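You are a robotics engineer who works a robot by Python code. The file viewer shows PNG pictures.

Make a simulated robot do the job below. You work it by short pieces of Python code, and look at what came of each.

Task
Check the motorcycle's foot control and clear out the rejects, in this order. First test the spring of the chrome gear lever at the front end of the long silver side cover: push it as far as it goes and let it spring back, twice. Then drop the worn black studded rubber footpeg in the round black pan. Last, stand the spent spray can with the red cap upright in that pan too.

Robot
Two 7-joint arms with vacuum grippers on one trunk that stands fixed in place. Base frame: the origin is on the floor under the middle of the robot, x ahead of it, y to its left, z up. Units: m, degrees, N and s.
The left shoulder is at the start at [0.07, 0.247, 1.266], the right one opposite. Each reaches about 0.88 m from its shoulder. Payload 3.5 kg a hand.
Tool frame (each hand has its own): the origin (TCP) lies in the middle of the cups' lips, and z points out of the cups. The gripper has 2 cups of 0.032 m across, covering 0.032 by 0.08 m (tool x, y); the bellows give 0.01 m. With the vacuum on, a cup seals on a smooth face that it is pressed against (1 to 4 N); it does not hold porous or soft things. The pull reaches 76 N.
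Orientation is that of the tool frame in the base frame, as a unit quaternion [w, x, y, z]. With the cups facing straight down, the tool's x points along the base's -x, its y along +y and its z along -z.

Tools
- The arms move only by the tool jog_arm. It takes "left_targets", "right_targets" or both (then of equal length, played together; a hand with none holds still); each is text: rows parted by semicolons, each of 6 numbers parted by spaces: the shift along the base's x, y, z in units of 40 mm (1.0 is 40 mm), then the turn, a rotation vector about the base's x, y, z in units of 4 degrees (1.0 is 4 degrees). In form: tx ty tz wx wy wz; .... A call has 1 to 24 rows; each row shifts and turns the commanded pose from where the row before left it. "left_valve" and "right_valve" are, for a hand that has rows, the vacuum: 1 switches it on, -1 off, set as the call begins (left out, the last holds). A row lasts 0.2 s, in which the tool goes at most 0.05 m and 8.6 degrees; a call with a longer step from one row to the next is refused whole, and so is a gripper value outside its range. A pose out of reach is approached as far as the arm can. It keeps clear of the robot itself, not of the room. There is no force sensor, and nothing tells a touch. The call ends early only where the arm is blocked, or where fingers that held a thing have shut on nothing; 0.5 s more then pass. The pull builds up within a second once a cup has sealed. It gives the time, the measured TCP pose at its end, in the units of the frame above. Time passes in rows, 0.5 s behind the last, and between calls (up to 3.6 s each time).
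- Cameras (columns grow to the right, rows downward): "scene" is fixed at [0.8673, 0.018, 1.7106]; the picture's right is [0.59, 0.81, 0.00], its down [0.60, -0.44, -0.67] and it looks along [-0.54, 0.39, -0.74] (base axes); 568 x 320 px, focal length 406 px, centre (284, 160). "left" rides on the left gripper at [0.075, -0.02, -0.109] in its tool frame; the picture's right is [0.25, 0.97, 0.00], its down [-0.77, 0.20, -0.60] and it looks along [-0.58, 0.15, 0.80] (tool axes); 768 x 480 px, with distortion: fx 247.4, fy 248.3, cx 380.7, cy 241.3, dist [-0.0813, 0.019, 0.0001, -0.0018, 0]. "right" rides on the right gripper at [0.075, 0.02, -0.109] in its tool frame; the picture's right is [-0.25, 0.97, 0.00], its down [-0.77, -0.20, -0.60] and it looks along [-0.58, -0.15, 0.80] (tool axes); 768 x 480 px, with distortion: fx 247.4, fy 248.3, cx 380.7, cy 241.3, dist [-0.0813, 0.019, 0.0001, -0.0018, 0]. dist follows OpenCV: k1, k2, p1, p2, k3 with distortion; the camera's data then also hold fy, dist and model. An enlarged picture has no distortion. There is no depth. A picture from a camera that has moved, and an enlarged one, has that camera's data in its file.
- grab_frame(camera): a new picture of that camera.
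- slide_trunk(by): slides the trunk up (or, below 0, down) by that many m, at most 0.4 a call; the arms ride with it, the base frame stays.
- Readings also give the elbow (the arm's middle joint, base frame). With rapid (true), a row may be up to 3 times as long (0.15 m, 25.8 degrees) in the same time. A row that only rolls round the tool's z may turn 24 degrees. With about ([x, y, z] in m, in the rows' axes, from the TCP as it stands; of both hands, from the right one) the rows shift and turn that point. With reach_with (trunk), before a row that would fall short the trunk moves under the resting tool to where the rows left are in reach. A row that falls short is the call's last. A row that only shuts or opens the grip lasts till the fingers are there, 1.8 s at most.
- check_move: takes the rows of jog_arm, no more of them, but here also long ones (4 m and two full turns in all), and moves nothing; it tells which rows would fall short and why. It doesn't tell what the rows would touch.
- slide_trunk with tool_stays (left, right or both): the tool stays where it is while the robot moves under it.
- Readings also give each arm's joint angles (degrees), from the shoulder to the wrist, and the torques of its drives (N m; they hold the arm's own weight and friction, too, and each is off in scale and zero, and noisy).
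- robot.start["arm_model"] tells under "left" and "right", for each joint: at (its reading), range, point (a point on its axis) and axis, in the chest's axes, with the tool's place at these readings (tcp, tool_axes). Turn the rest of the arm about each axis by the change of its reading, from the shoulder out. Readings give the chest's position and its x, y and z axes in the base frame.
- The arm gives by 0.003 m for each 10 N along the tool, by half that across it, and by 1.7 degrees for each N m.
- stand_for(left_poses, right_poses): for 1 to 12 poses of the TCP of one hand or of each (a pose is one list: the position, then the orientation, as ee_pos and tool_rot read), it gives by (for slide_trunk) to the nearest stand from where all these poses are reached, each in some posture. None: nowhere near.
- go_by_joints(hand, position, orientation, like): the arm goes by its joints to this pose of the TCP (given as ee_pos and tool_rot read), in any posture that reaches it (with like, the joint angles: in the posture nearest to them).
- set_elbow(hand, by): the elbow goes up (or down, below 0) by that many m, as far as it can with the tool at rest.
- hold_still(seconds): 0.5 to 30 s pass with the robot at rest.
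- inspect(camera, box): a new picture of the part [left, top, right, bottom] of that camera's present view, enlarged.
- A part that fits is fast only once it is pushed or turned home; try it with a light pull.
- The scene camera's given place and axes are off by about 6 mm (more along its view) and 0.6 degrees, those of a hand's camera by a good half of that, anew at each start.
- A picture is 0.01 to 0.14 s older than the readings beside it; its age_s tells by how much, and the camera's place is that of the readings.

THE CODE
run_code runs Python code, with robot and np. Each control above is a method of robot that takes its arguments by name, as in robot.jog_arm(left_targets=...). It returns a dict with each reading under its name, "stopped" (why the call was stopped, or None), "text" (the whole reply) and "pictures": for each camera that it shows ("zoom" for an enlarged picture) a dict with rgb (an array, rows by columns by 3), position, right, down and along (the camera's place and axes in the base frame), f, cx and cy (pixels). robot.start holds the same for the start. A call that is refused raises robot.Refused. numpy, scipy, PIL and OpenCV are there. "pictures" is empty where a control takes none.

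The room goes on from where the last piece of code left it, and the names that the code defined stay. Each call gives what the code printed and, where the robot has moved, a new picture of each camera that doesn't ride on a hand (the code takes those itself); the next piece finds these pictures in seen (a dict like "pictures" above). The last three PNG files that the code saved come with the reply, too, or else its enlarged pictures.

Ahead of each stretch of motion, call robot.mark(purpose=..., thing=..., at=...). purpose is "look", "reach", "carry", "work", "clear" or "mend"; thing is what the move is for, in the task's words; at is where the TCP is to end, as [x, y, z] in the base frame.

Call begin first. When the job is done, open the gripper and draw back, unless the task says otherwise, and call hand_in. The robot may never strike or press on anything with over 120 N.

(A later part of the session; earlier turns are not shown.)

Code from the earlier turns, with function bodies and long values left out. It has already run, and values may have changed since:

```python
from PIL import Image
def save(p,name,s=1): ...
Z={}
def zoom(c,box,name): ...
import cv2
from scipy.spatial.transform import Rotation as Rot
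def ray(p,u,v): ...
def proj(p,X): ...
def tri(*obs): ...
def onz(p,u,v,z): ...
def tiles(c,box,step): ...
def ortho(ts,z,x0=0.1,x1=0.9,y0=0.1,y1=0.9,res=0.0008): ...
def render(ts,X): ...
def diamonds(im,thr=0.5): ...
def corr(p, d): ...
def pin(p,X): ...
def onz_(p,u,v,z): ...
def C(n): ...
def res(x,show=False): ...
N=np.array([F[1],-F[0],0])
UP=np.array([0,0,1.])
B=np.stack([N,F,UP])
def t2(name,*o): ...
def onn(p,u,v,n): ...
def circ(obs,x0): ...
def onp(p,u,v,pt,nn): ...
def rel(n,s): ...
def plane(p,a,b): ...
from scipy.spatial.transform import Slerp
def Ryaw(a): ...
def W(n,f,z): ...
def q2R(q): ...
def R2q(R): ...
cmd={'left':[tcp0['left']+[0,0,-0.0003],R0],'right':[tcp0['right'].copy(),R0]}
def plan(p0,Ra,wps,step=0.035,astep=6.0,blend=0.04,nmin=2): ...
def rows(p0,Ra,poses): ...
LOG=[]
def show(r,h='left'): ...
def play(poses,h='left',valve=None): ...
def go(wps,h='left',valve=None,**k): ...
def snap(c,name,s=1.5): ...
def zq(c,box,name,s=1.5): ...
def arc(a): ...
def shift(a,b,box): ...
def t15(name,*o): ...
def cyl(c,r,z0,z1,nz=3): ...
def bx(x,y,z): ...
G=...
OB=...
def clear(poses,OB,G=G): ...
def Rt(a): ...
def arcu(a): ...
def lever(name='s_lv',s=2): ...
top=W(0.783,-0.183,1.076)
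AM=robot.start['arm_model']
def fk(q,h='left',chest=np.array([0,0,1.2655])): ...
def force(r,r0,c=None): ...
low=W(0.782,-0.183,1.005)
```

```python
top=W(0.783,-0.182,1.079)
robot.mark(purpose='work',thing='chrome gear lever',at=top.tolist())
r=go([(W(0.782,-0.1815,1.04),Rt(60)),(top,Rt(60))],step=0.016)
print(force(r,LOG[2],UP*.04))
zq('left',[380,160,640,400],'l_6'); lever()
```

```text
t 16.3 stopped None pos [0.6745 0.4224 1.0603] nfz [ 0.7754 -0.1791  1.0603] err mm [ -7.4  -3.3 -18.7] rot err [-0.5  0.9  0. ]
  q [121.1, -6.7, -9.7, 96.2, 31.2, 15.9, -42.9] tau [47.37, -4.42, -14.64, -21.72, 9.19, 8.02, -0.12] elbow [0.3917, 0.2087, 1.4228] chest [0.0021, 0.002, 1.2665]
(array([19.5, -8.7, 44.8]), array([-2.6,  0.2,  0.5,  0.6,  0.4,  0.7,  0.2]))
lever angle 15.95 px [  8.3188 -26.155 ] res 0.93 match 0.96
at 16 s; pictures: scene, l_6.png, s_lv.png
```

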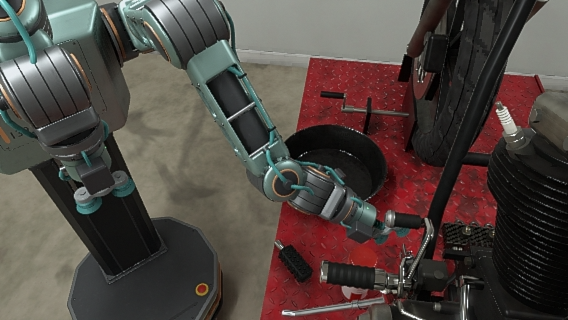

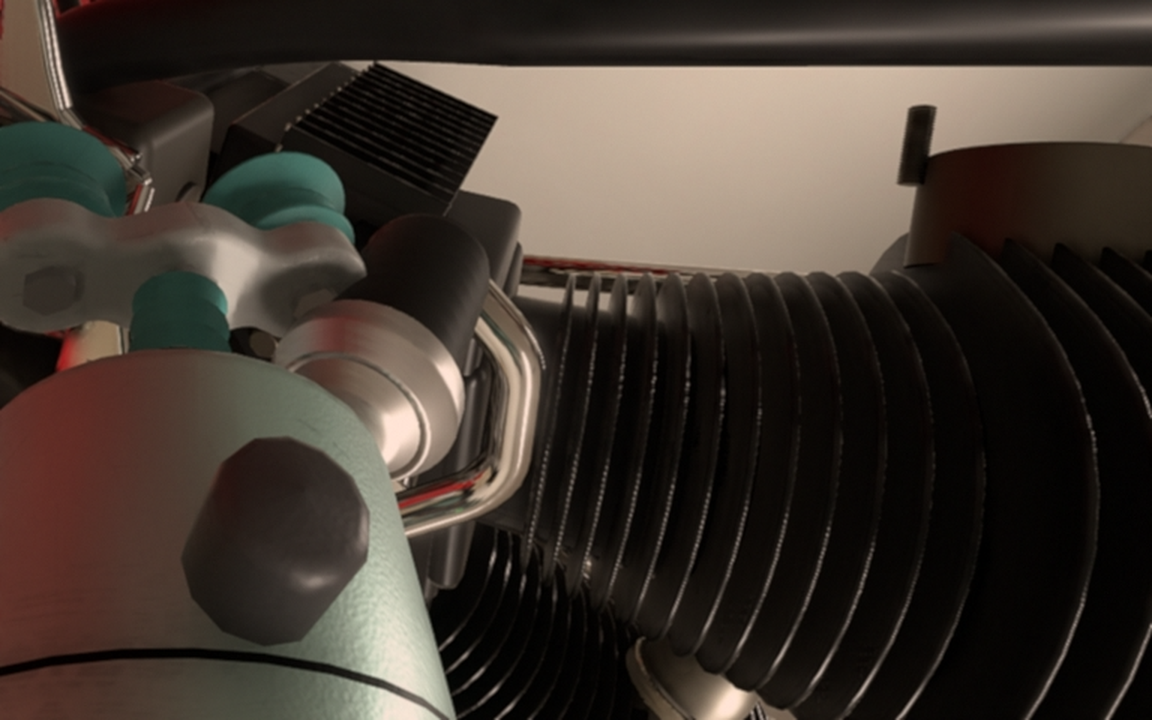

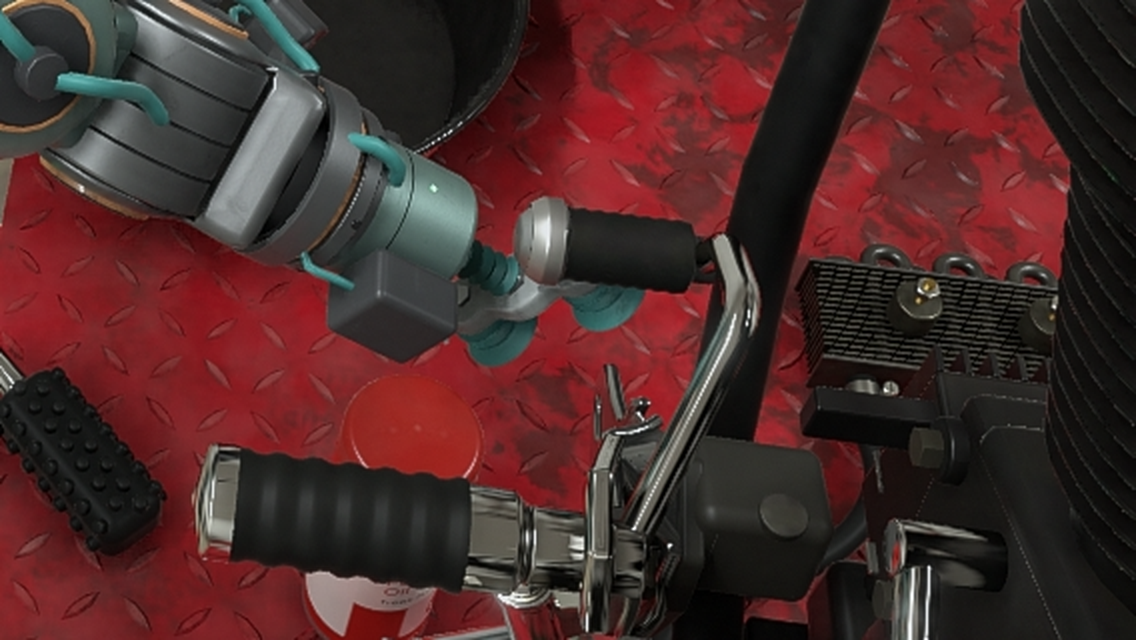

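```python
L=[(372,178),(371,215),(368,251),(366,286),(363,320),(360,354),(358,387),(396,207),(393,243),(391,279),(388,313),(386,347),(381,380),(379,413)]
Rr=[(375,183),(369,219),(366,256),(364,291),(361,326),(358,359),(355,391),(396,196),(393,233),(388,269),(384,304),(381,338),(378,371),(376,403)]
S=np.array([tri((C('l_peg'),*a),(C('r_peg'),*b))[0] for a,b in zip(L,Rr)]); print(S,S.mean(0))
for a in (S[1:7],S[7:]): print(np.degrees(np.arctan(np.polyfit(a[:,0],a[:,1],1)[0])))
for uv in ((331,212),(320,380),(456,202),(436,402),(395,155),(375,423),(401,70)): print(uv,onz(C('l_peg'),*uv,0.742))
save(Z['l_peg1'],'a.png');save(Z['l_can1'],'b.png');save(Z['l_can2'],'c.png')
```

```text
[[0.4422 0.3358 0.7567]
 [0.4558 0.3361 0.7542]
 [0.4696 0.3361 0.7545]
 [0.4833 0.3365 0.7549]
 [0.4971 0.3365 0.7552]
 [0.5109 0.3365 0.7555]
 [0.5248 0.3367 0.7552]
 [0.45   0.346  0.7557]
 [0.4636 0.3462 0.7561]
 [0.4776 0.3464 0.7547]
 [0.4913 0.3464 0.7545]
 [0.5052 0.3468 0.7542]
 [0.5189 0.3463 0.7558]
 [0.5328 0.3468 0.7562]] [0.4874 0.3414 0.7552]
0.4983126395942537
0.44496897335545404
(331, 212) [0.4614 0.3172 0.742 ]
(320, 380) [0.5298 0.3173 0.742 ]
(456, 202) [0.4444 0.3674 0.742 ]
(436, 402) [0.5259 0.3684 0.742 ]
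(395, 155) [0.4338 0.3411 0.742 ]
(375, 423) [0.542  0.3427 0.742 ]
(401, 70) [0.4037 0.3405 0.742 ]
at 16 s; pictures: a.png, b.png, c.png
```

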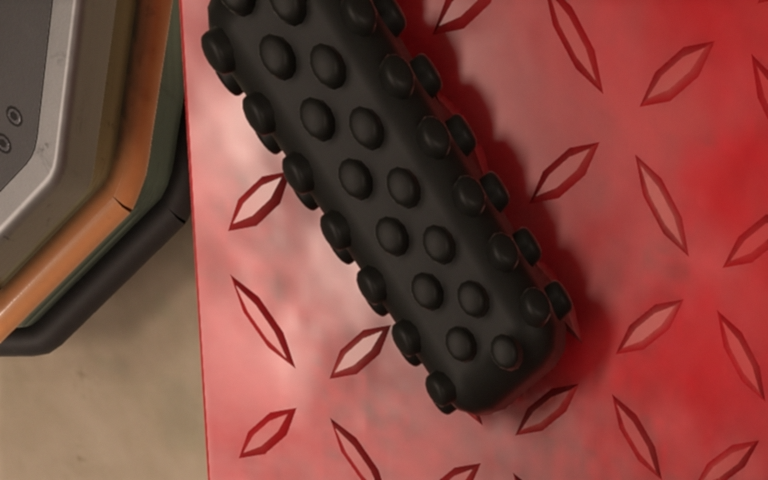

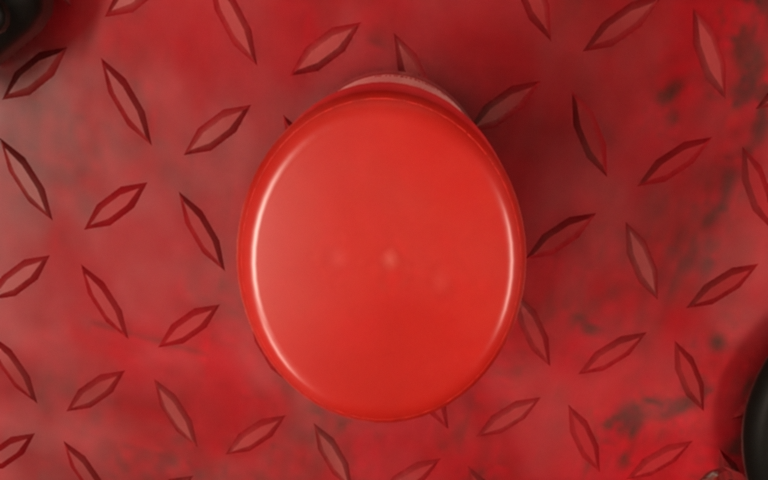

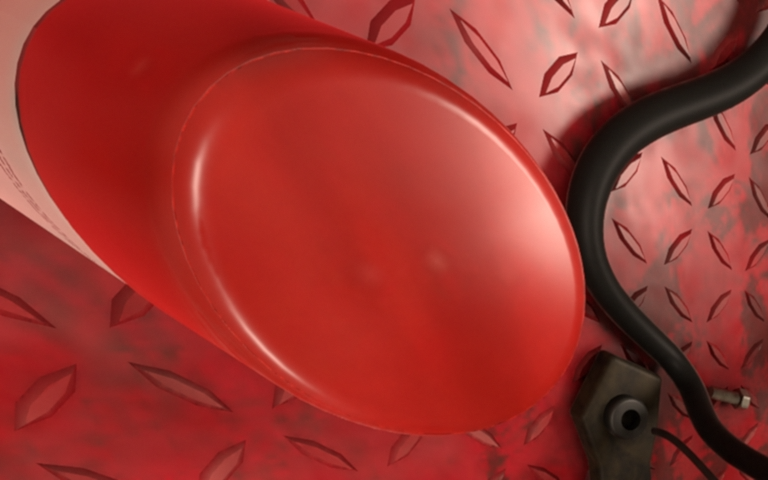

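```python
print('cap',circ([('l_can1',[(241,265),(270,160),(325,108),(383,95),(450,115),(503,180),(522,270),(495,360),(440,409),(380,420),(315,403),(260,340)]),('l_can2',[(173,175),(200,95),(260,56),(320,47),(400,64),(480,112),(550,195),(584,290),(560,382),(490,428),(420,433),(320,405),(240,345),(190,260)]),('r_can',[(378,335),(400,275),(455,222),(520,203),(565,220),(576,255),(545,318),(480,368),(425,381),(390,368)])],[.628,.421,.89,.03]))
cn=B@[0.628,0.421,0]
OB['can']=([cn[0],cn[1],.72],[cn[0],cn[1],.885],.034)
OB['stand']=(list(B@[0.5884,0.2305,0.7798]),[.78,-.255,.93],.009)
RP=Ryaw(-89.5); peg=np.array([0.485,0.3414,0.755])
robot.mark(purpose='work',thing='chrome gear lever',at=low.tolist())
r=play([(W(0.782,-0.182,1.045),Rt(60)),(low,Rt(60))]); lever(s=0)
sl=Slerp([0,1],Rot.concatenate([Rt(60),RP]))
wp=[(W(.72,-.18,1.0),sl(0.06)),(W(.60,-.125,.95),sl(.6)),(peg+[0,0,.06],RP),(peg+[0,0,.022],RP)]
ps=plan(*cmd['left'],wp,step=0.035,astep=7.5)
print(len(ps),clear(ps[1:],OB))
print(robot.check_move(left_targets=rows(*cmd['left'],ps+[(peg-[0,0,.012],RP)]))['text'])
```

```text
cap (array([0.6311, 0.42  , 0.8929, 0.0309]), np.float64(0.002262777141838774))
t 17.8 stopped None pos [0.6826 0.422  1.004 ] nfz [ 0.7809 -0.1851  1.004 ] err mm [ 0.7 -2.3 -1. ] rot err [ 0.   0.1 -0. ]
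  q [111.8, -6.2, -9.9, 89.6, 33.2, 17.9, -40.2] tau [19.41, -0.58, -2.77, -3.67, 1.36, 0.48, -0.07] elbow [0.4119, 0.2105, 1.3713] chest [-0.0003, 0.0009, 1.2669]
lever angle -0.0 px [0.0002 0.0055] res 0.01 match 1.0
14 {'toe': (0.0188, 'plate'), 'arch': (0.059, 'cups'), 'arm': (0.0969, 'cups'), 'rest': (0.0536, 'wrist'), 'tube': (0.0705, 'cups'), 'br': (0.0381, 'cups'), 'tie': (0.0492, 'cups'), 'can': (0.056, 'cups'), 'stand': (0.0823, 'cups')}
every row is in reach
at 18 s; pictures: scene, 128_zoom.png
```

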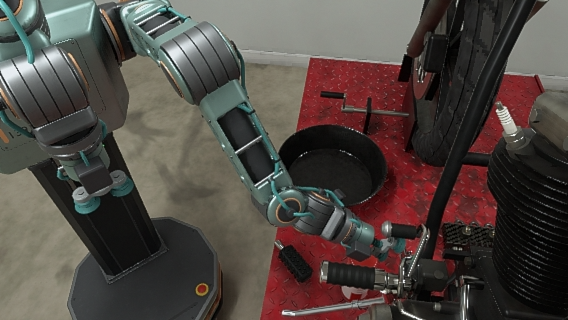

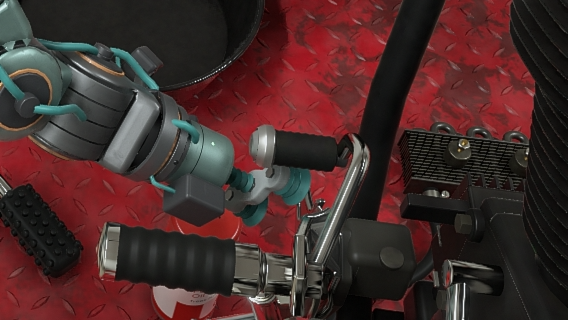

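```python
G['cam']=bx((.03,.10),(-.038,0),(.098,.14))
print(clear(ps[1:],OB))
robot.mark(purpose='reach',thing='worn black studded rubber footpeg',at=peg.tolist())
r=play(ps)
snap('left','l_7'); zq('right',[470,0,640,130],'r_7'); zq('scene',[240,190,360,300],'s_7',2)
```

```text
{'toe': (0.0188, 'plate'), 'arch': (0.059, 'cups'), 'arm': (0.0969, 'cups'), 'rest': (0.0536, 'wrist'), 'tube': (0.0705, 'cups'), 'br': (0.0381, 'cups'), 'tie': (0.0492, 'cups'), 'can': (0.056, 'cups'), 'stand': (0.0823, 'cups')}
t 21.7 stopped None pos [0.4858 0.3419 0.7767] nfz [ 0.5852 -0.1023  0.7767] err mm [ 0.8  0.5 -0.3] rot err [ 0.1 -0.1  0.1]
  q [99.3, 7.5, -8.8, 93.1, -7.6, -6.0, -97.4] tau [17.97, -1.02, -1.04, -0.95, 0.0, 0.04, -0.08] elbow [0.4237, 0.2968, 1.2925] chest [0.0001, 0.0009, 1.2668]
at 22 s; pictures: scene, l_7.png, r_7.png, s_7.png
```

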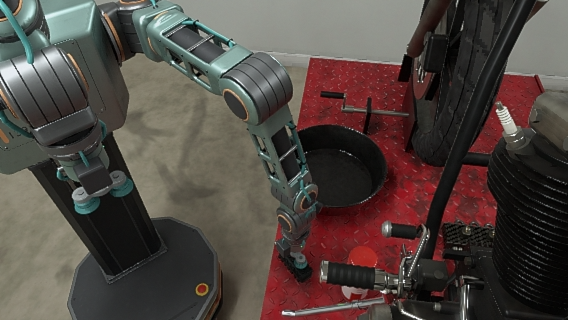

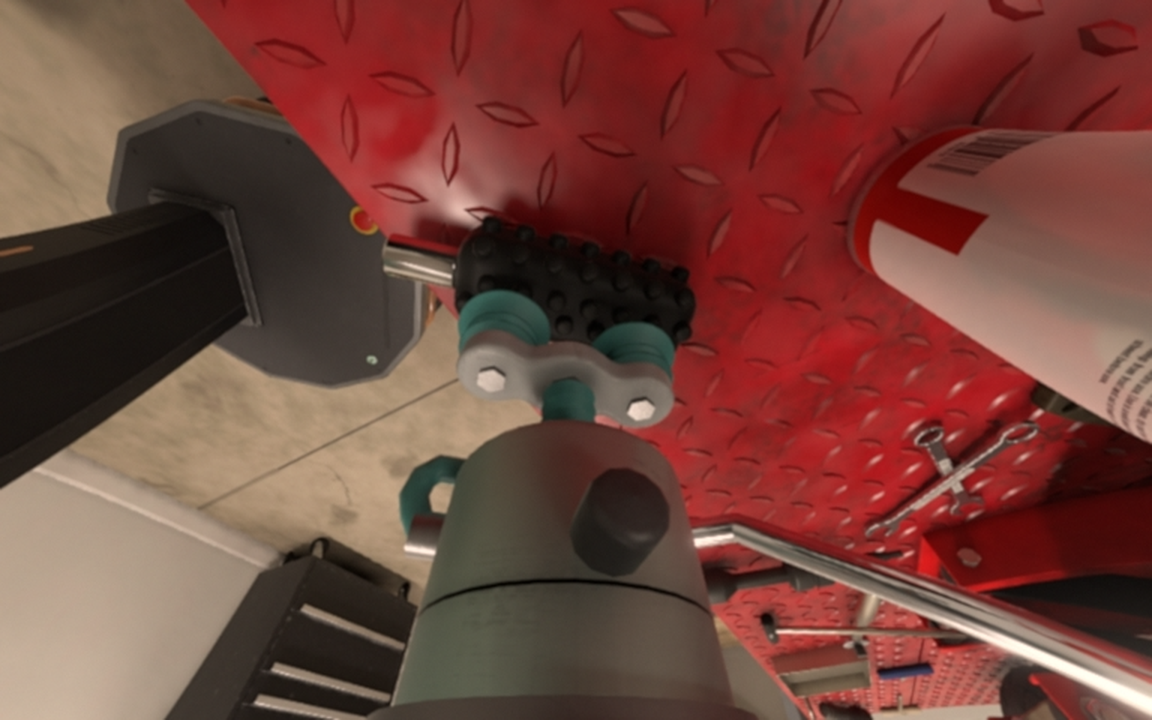

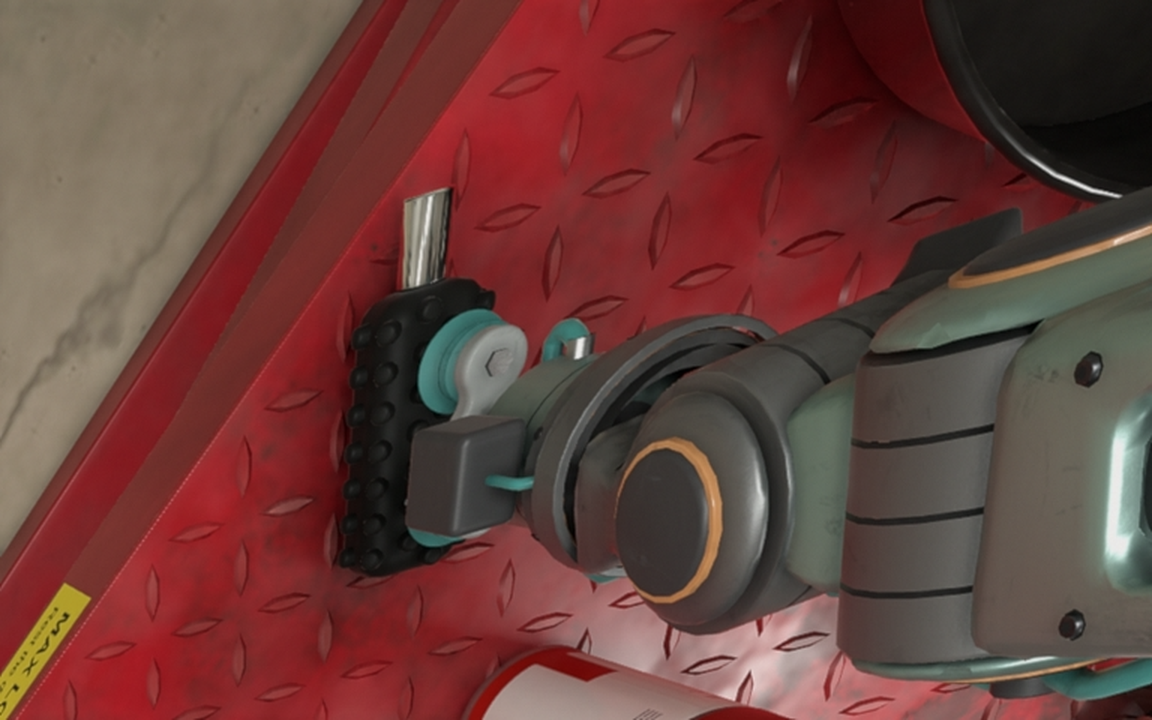

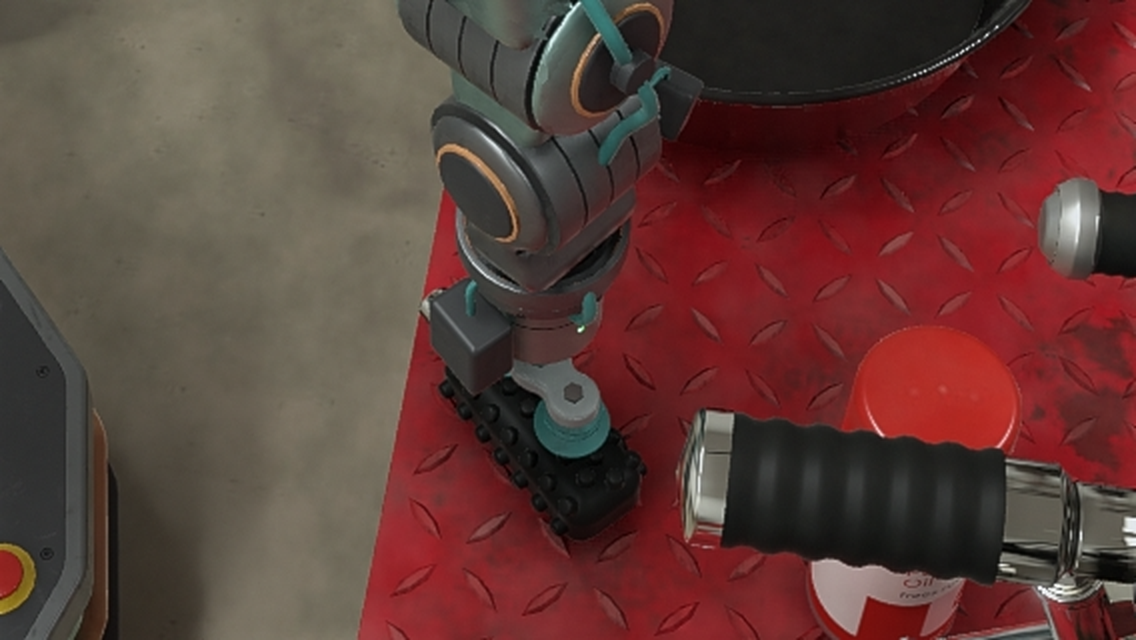

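```python
p=zq('left',[240,110,490,290],'l_8',0)
im=np.clip(255*(p['rgb']/255.)**0.6,0,255).astype(np.uint8).copy()
for u,v in proj(C('l_8'),S): cv2.circle(im,(int(u),int(v)),2,(0,255,0),-1)
Image.fromarray(im).resize((1152,720)).save('a.png')
print(LOG[-1]['text'])
```

```text
t: 21.7
left_ee_pos: [0.4858, 0.3419, 0.7767]
left_tool_rot: [0.0, 0.704, 0.711, 0.001]
left_joint angles: [99.3, 7.5, -8.8, 93.1, -7.6, -6.0, -97.4]
left_joint torques: [17.97, -1.02, -1.04, -0.95, 0.0, 0.04, -0.08]
left_elbow: [0.4237, 0.2968, 1.2925]
right_ee_pos: [0.4572, 0.0197, 1.26]
right_tool_rot: [0.0, 0.0, 1.0, -0.001]
right_joint angles: [142.7, -0.2, 65.5, 91.0, 64.1, -52.3, 1.8]
right_joint torques: [15.07, 4.94, 4.16, -6.34, 0.0, 0.02, -0.03]
right_elbow: [0.2991, -0.2163, 1.5417]
left joints allow a turn about the tool's z of: [110.0, -310.0]
trunk travel left (down, up): [-0.762, 0.078]
chest position: [0.0001, 0.0009, 1.2668]
chest axes: [[1.0, 0.0, -0.0002], [0.0, 1.0, -0.0001], [0.0002, 0.0001, 1.0]]
at 22 s; pictures: a.png
```

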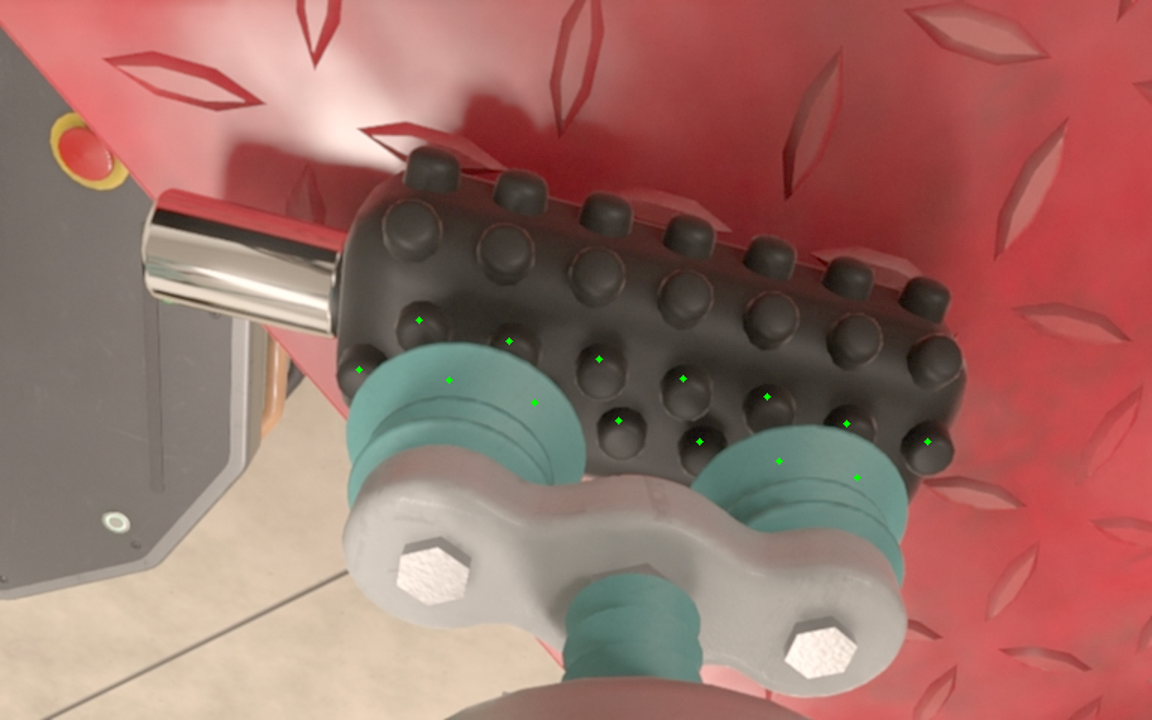

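```python
pg=np.array([0.4855,0.3405,0.746])
robot.mark(purpose='reach',thing='worn black studded rubber footpeg',at=pg.tolist())
ps=plan(*cmd['left'],[(pg,RP)],step=0.014); ps+= [ps[-1]]*2
r=play(ps,valve=1); print(r['text']); print(force(r,LOG[-2]))
zq('left',[240,110,490,290],'l_9'); zq('right',[470,0,640,130],'r_9'); zq('scene',[260,215,340,290],'s_9',2)
```

```text
t 23.3 stopped None pos [0.4853 0.3398 0.7554] nfz [ 0.5833 -0.1035  0.7554] err mm [-0.2 -0.7  9.4] rot err [ 0.2  0.  -0. ]
  q [95.6, 7.4, -8.4, 89.3, -7.6, -6.3, -96.8] tau [-19.4, -0.86, 4.39, 3.29, -0.87, 0.88, 0.0] elbow [0.4247, 0.2983, 1.2733] chest [-0.0031, -0.0022, 1.2658]
t: 23.3
left_ee_pos: [0.4853, 0.3398, 0.7554]
left_tool_rot: [-0.001, 0.704, 0.71, 0.001]
left_joint angles: [95.6, 7.4, -8.4, 89.3, -7.6, -6.3, -96.8]
left_joint torques: [-19.4, -0.86, 4.39, 3.29, -0.87, 0.88, 0.0]
left_elbow: [0.4247, 0.2983, 1.2733]
right_ee_pos: [0.4551, 0.0171, 1.2616]
right_tool_rot: [0.001, 0.0, 1.0, 0.0]
right_joint angles: [142.7, -0.2, 65.6, 91.0, 64.1, -52.3, 1.9]
right_joint torques: [15.3, 5.06, 4.02, -6.42, 0.06, -0.08, -0.08]
right_elbow: [0.2991, -0.2163, 1.5417]
left joints allow a turn about the tool's z of: [110.0, -310.0]
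trunk travel left (down, up): [-0.762, 0.078]
chest position: [-0.0031, -0.0022, 1.2658]
chest axes: [[1.0, 0.0002, 0.0025], [-0.0002, 1.0, 0.0014], [-0.0025, -0.0014, 1.0]]
(array([  1.5,  -4.9, -95.4]), array([ 0.1,  0.6,  0.1,  0.1, -0. ,  0. ,  0.1]))
at 23 s; pictures: scene, l_9.png, r_9.png, s_9.png
```

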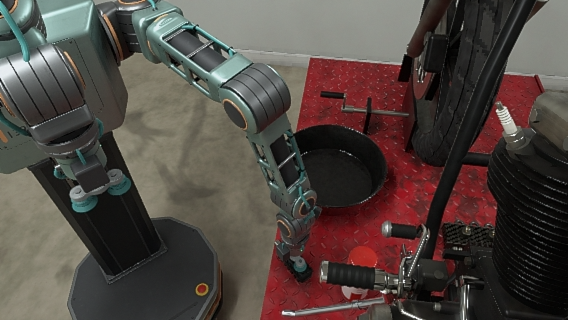

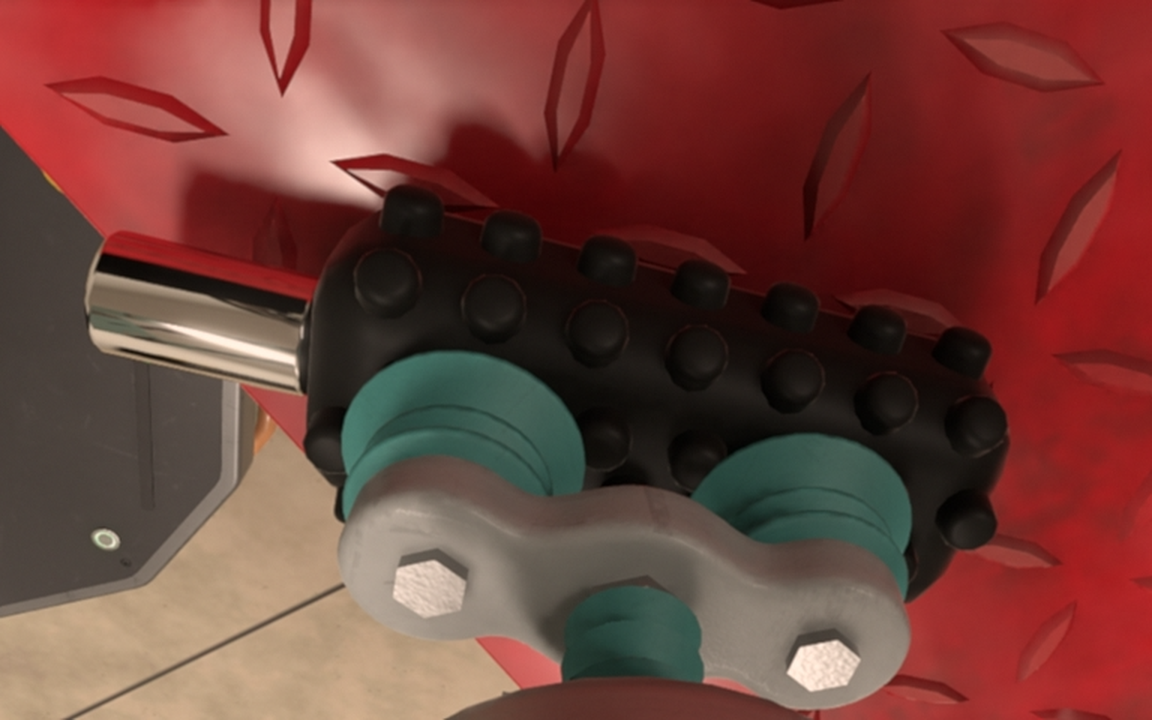

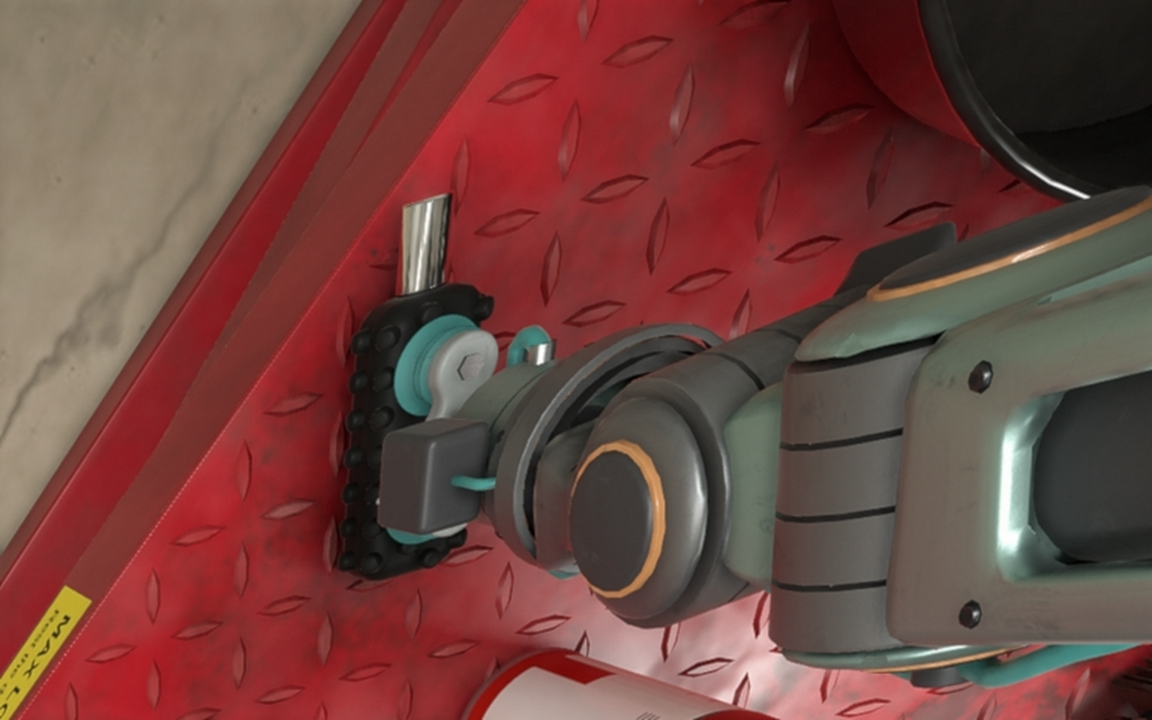

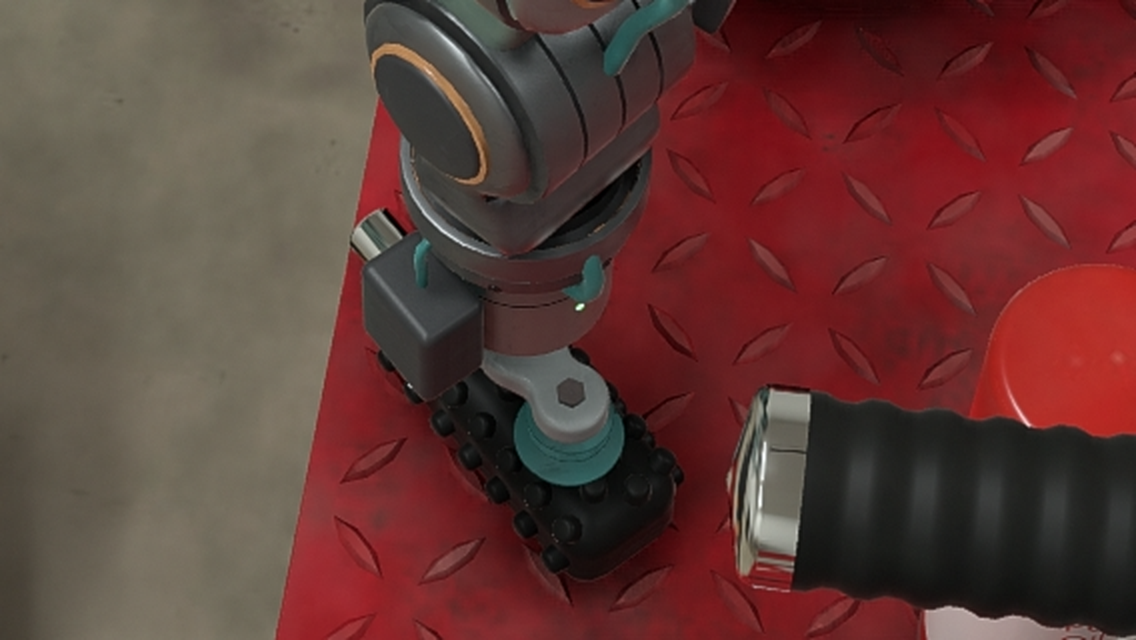

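```python
drop=np.array([0.275,0.635,0.775])
robot.mark(purpose='carry',thing='worn black studded rubber footpeg',at=drop.tolist())
r=go([(pg+[0,0,0.04],RP)],step=0.018); print(force(r,LOG[-3]))
zq('left',[240,110,490,290],'l_9'); zq('right',[470,0,640,130],'r_9'); zq('scene',[260,215,340,290],'s_9',2)
```

```text
t 24.6 stopped None pos [0.4864 0.3387 0.7876] nfz [ 0.5833 -0.105   0.7876] err mm [ 0.9 -1.8  1.6] rot err [-0.6 -0.2 -0. ]
  q [101.0, 8.1, -8.5, 94.4, -7.4, -6.5, -98.1] tau [-9.01, -4.14, 6.79, 3.58, -2.54, -0.38, -0.08] elbow [0.4242, 0.3029, 1.3036] chest [0.0001, 0.0012, 1.2653]
(array([ -7.2,  -7.7, -64.7]), array([-0.2, -0.9,  0. , -0.5,  0.1, -0.2, -0. ]))
at 25 s; pictures: scene, l_9.png, r_9.png, s_9.png
```

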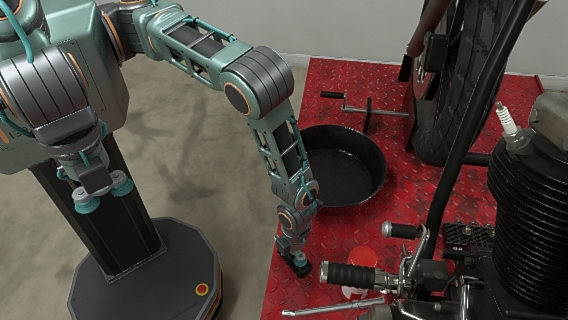

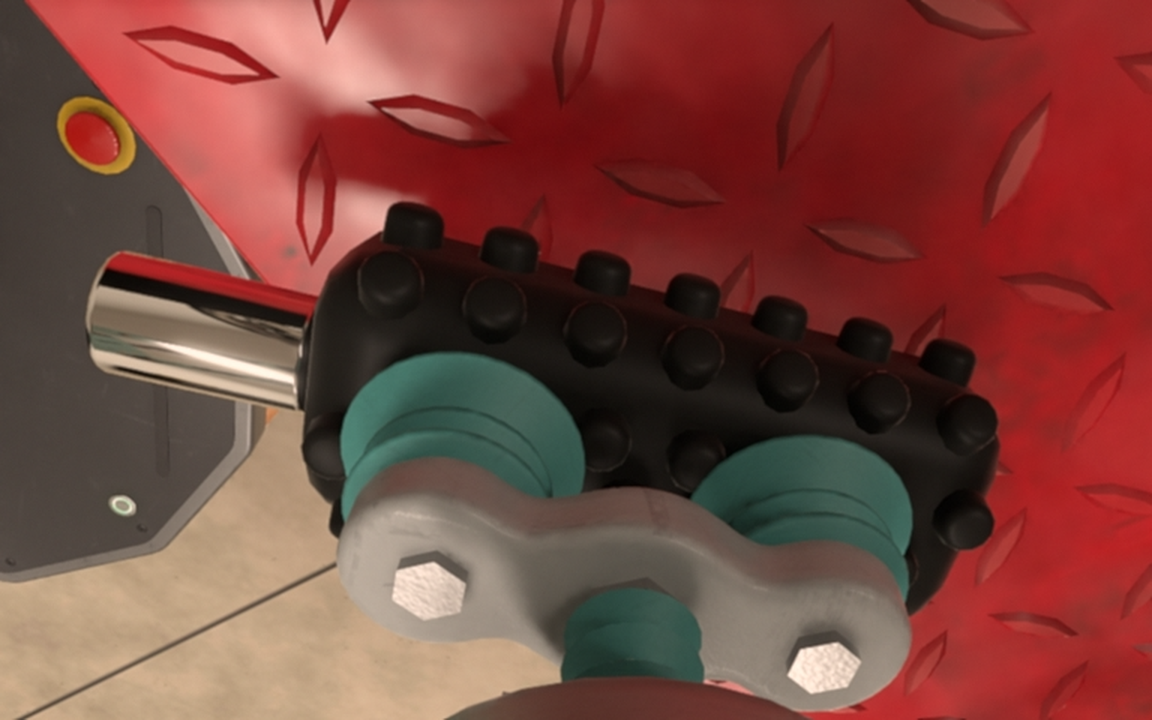

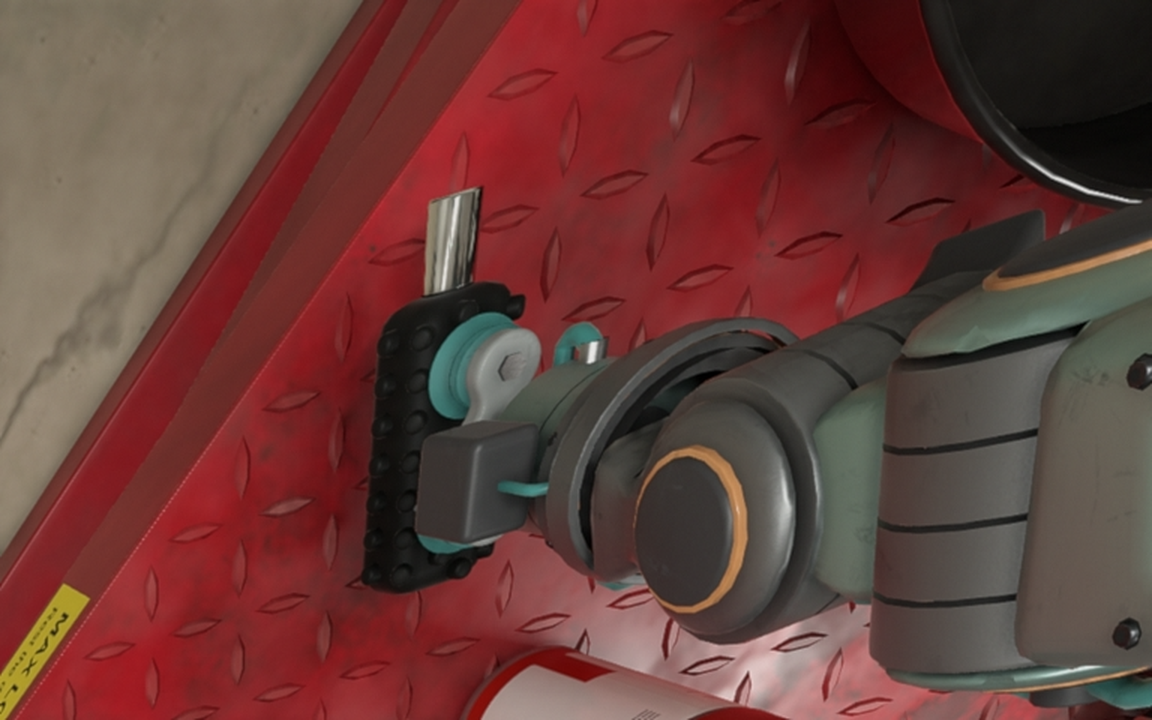

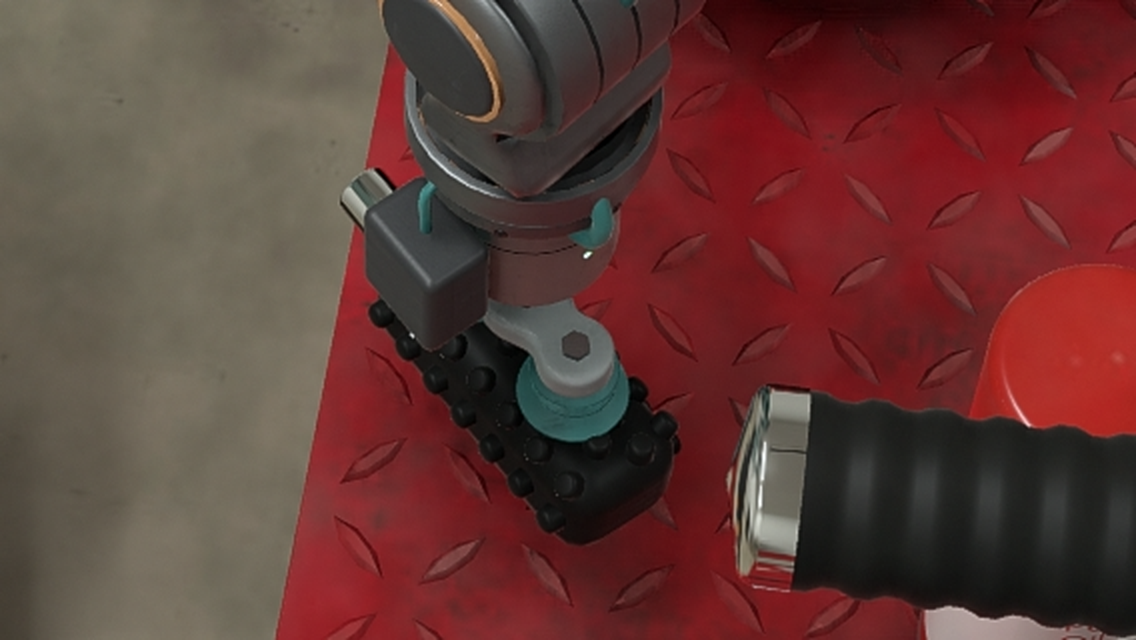

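```python
drop=np.array([0.318,0.655,0.768])
robot.mark(purpose='carry',thing='worn black studded rubber footpeg',at=drop.tolist())
wp=[(np.array([0.475,0.36,0.885]),RP),(np.array([0.322,0.645,0.885]),RP),(drop,RP)]
ps=plan(*cmd['left'],wp,step=0.034,blend=0.06)
print(len(ps)); print(np.array([p for p,_ in ps]).round(3))
c=robot.check_move(left_targets=rows(*cmd['left'],ps))['text']; print(c)
if 'every row' in c:
    r=play(ps)
    snap('left','l_10'); zq('scene',[265,105,400,215],'s_10',2)
```

```text
18
[[0.484 0.343 0.798]
 [0.482 0.348 0.823]
 [0.477 0.356 0.854]
 [0.469 0.371 0.874]
 [0.457 0.393 0.884]
 [0.442 0.422 0.885]
 [0.426 0.451 0.885]
 [0.41  0.48  0.885]
 [0.395 0.51  0.885]
 [0.379 0.539 0.885]
 [0.363 0.568 0.885]
 [0.348 0.597 0.885]
 [0.334 0.622 0.879]
 [0.326 0.639 0.863]
 [0.321 0.648 0.839]
 [0.319 0.652 0.806]
 [0.318 0.654 0.781]
 [0.318 0.655 0.768]]
every row is in reach
t 28.8 stopped None pos [0.3182 0.6545 0.769 ] nfz [0.688  0.2371 0.769 ] err mm [ 0.2 -0.5  1. ] rot err [0.2 0.  0.2]
  q [94.8, 46.8, -24.3, 79.4, -21.3, -13.0, -132.4] tau [-6.44, -3.31, 6.9, 7.8, -2.09, -1.27, 0.02] elbow [0.3052, 0.5142, 1.2611] chest [0.0001, 0.0012, 1.2685]
at 29 s; pictures: scene, l_10.png, s_10.png
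```

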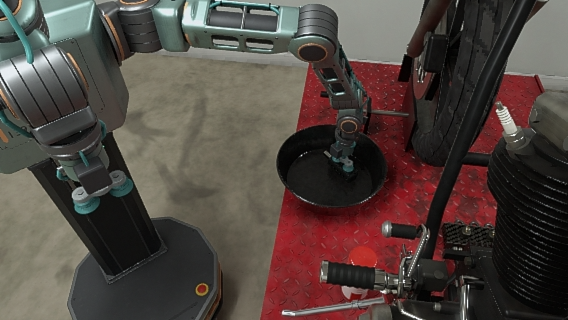

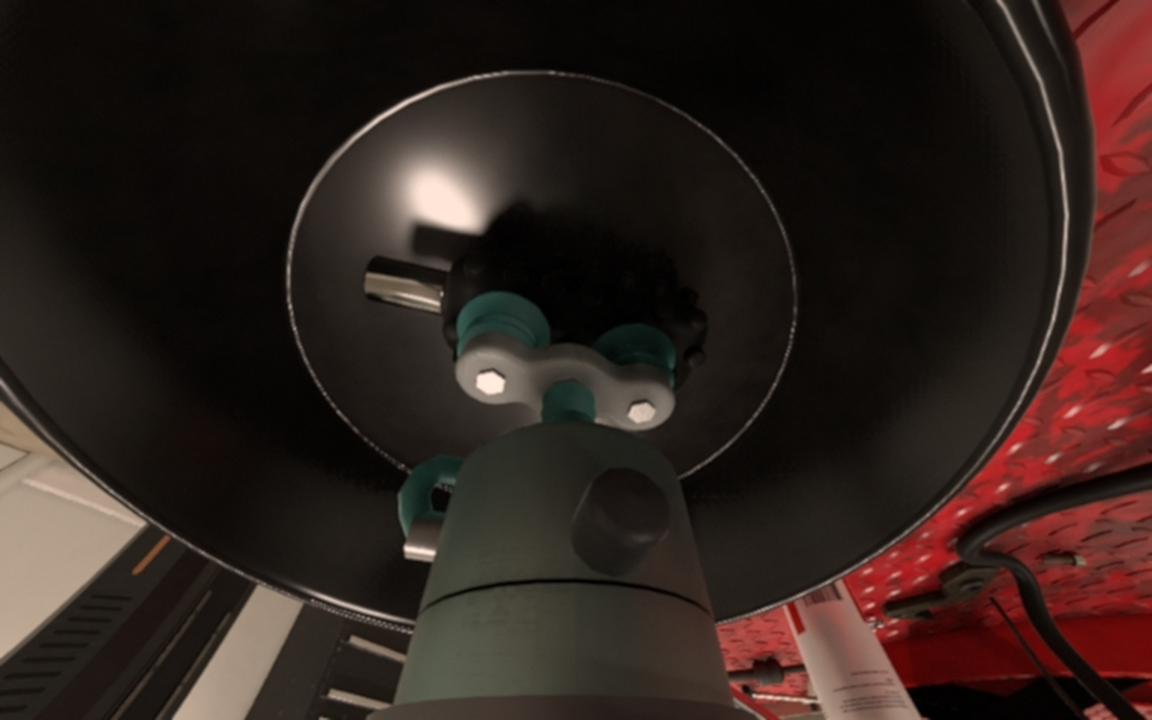

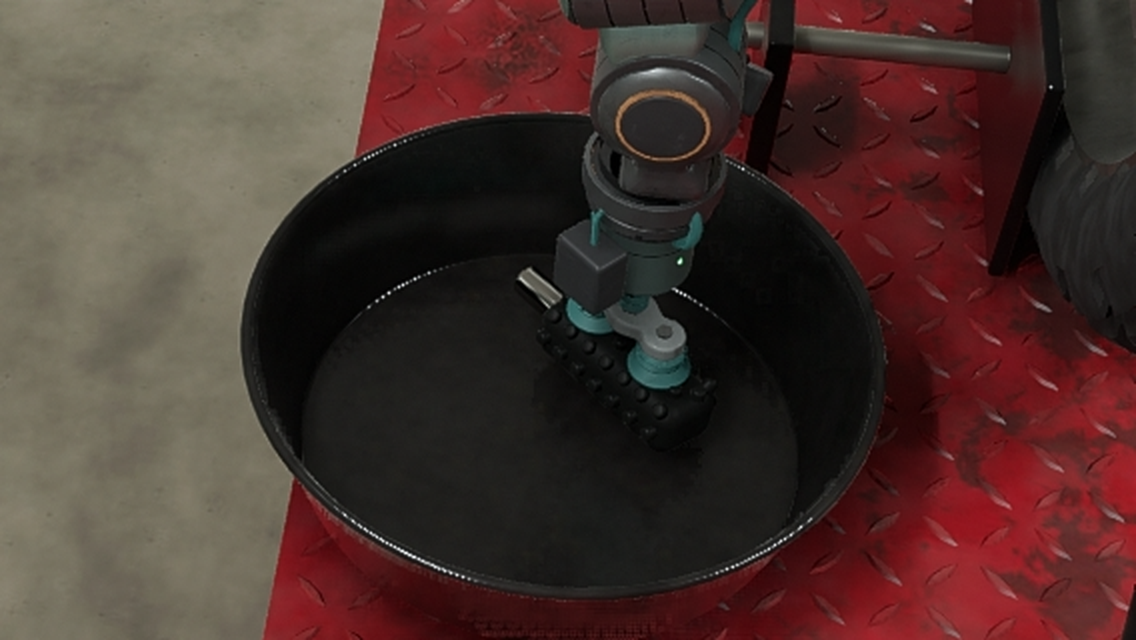

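```python
robot.mark(purpose='clear',thing='worn black studded rubber footpeg',at=drop.tolist())
r=play([(drop,RP)]*2,valve=-1)
zq('left',[240,110,490,290],'l_11'); zq('scene',[265,105,400,215],'s_11',2)
print('floor',circ([('s_pan',[(172,138),(215,114),(270,107),(320,117),(363,139)]),('l_pan',[(290,62),(375,35),(460,72),(503,200),(480,290),(425,367)]),('l_10',[(u/1.5,v/1.5) for u,v in [(288,270),(330,166),(420,96),(530,71),(700,122),(795,280),(750,422),(345,415)]])],[.32,.6,.72,.12]))
RC=Rot.from_euler('y',-2,degrees=True)*Ryaw(-90)
print(RC.apply([0,0,-1]),RC.apply([0,1,0]))
capc=np.array([0.630,0.420,0.897])
cg=capc+[-0.005,0,0]-RC.apply([0,.024,0]); print(cg)
wp=[(drop+[0.005,-0.005,0.115],RP),(cg+[-0.045,0.035,0.045],RC),(cg+[0,0,0.018],RC)]
ps=plan(*cmd['left'],wp,step=0.036,blend=0.055)
print(np.array([p for p,_ in ps]).round(3)); print(clear(ps,OB)); print(clear([(cg-[0,0,.005],RC)],OB))
print(robot.check_move(left_targets=rows(*cmd['left'],ps+[(cg-[0,0,.01],RC),(np.array([.5,.48,1.02]),RP),(np.array([.31,.56,1.02]),RP),(np.array([.31,.56,.9]),RP)]))['text'])
```

```text
t 29.5 stopped None pos [0.3181 0.6548 0.7688] nfz [0.6882 0.2374 0.7688] err mm [ 0.1 -0.2  0.8] rot err [0.1 0.1 0.2]
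  q [94.7, 46.9, -24.2, 79.2, -21.2, -13.2, -132.4] tau [11.16, -2.5, -2.86, -1.7, 0.17, 0.1, 0.01] elbow [0.3051, 0.5174, 1.2621] chest [-0.0003, 0.0014, 1.2686]
floor (array([0.3169, 0.605 , 0.7239, 0.131 ]), np.float64(0.004705454669189452))
[-0.0349  0.      0.9994] [0.9994 0.     0.0349]
[0.601  0.42   0.8962]
[[0.319 0.654 0.781]
 [0.32  0.653 0.807]
 [0.322 0.651 0.841]
 [0.33  0.644 0.867]
 [0.346 0.631 0.885]
 [0.369 0.612 0.894]
 [0.394 0.59  0.901]
 [0.42  0.569 0.907]
 [0.446 0.547 0.914]
 [0.471 0.526 0.92 ]
 [0.497 0.504 0.926]
 [0.523 0.483 0.933]
 [0.548 0.462 0.937]
 [0.573 0.442 0.931]
 [0.592 0.427 0.92 ]
 [0.601 0.42  0.914]]
{'toe': (0.0075, 'wrist'), 'arch': (0.0571, 'wrist'), 'arm': (0.0709, 'wrist'), 'rest': (0.0977, 'wrist'), 'tube': (0.067, 'wrist'), 'br': (0.0766, 'flange'), 'tie': (0.0588, 'body'), 'can': (-0.0007, 'cups'), 'stand': (0.0846, 'cups')}
{'toe': (0.0079, 'wrist'), 'arch': (0.0577, 'wrist'), 'arm': (0.0717, 'wrist'), 'rest': (0.0983, 'wrist'), 'tube': (0.0677, 'wrist'), 'br': (0.0678, 'wrist'), 'tie': (0.0506, 'flange'), 'can': (-0.019, 'plate'), 'stand': (0.0837, 'cups')}
every row is in reach
at 30 s; pictures: scene, l_11.png, s_11.png
```

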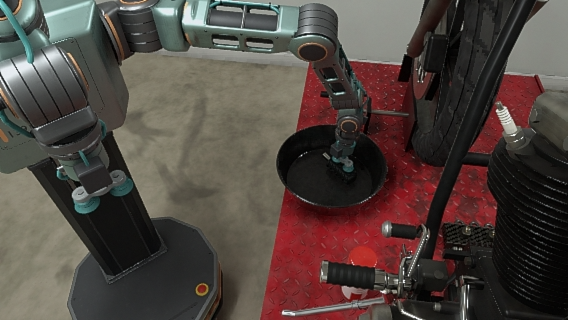

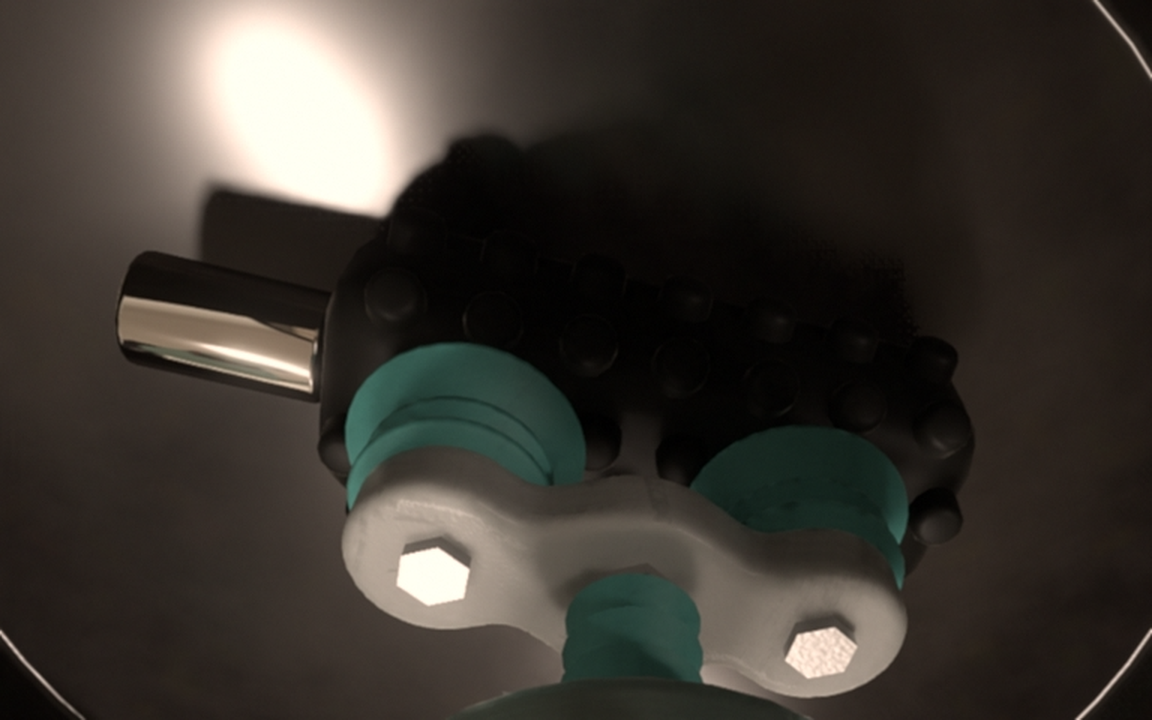

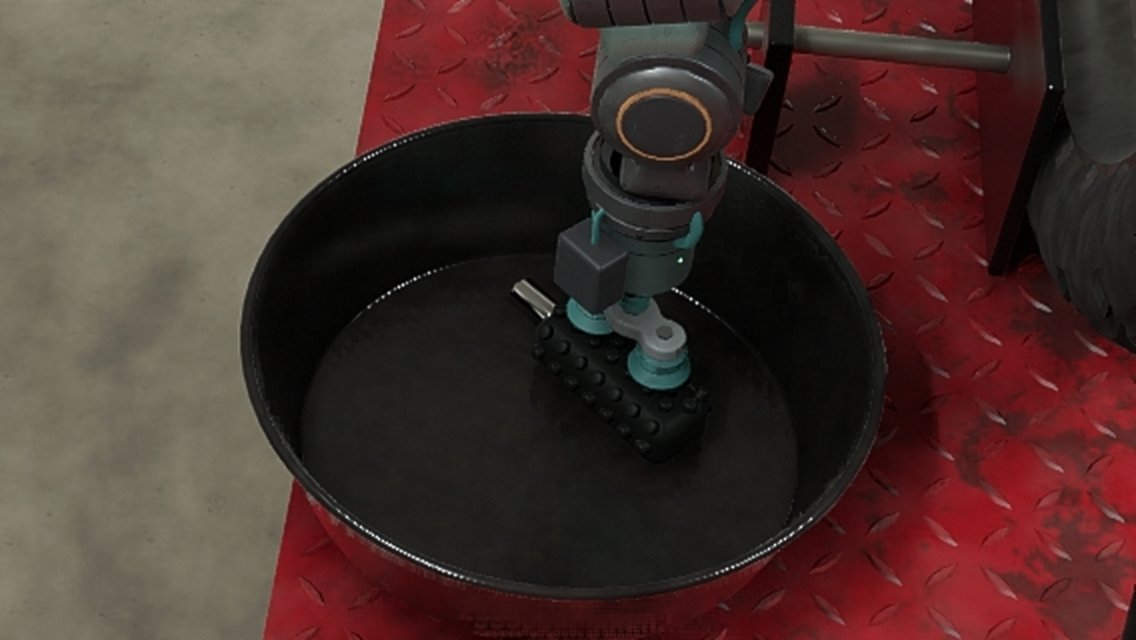

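```python
wp=[(drop+[0.005,-0.005,0.115],RP),(cg+[-0.06,0.045,0.036],RC),(cg+[-0.008,0.004,0.024],RC)]
ps=plan(*cmd['left'],wp,step=0.036,blend=0.055)
robot.mark(purpose='reach',thing='spent spray can with the red cap',at=cg.tolist())
r=play(ps); rfree=r
zq('left',[280,110,540,330],'l_12'); zq('right',[530,90,768,290],'r_12'); zq('scene',[310,170,440,300],'s_12',2)
```

```text
t 32.9 stopped None pos [0.5951 0.4218 0.9199] nfz [ 0.7189 -0.1233  0.9199] err mm [ 2.1 -2.2 -0.3] rot err [-0.2  0.2  0.2]
  q [112.8, 13.1, -15.0, 79.9, -11.0, -30.5, -101.7] tau [19.62, -3.06, -1.2, -3.85, -0.04, 0.07, -0.09] elbow [0.4008, 0.3356, 1.374] chest [0.0, -0.0008, 1.2663]
at 33 s; pictures: scene, l_12.png, r_12.png, s_12.png
```

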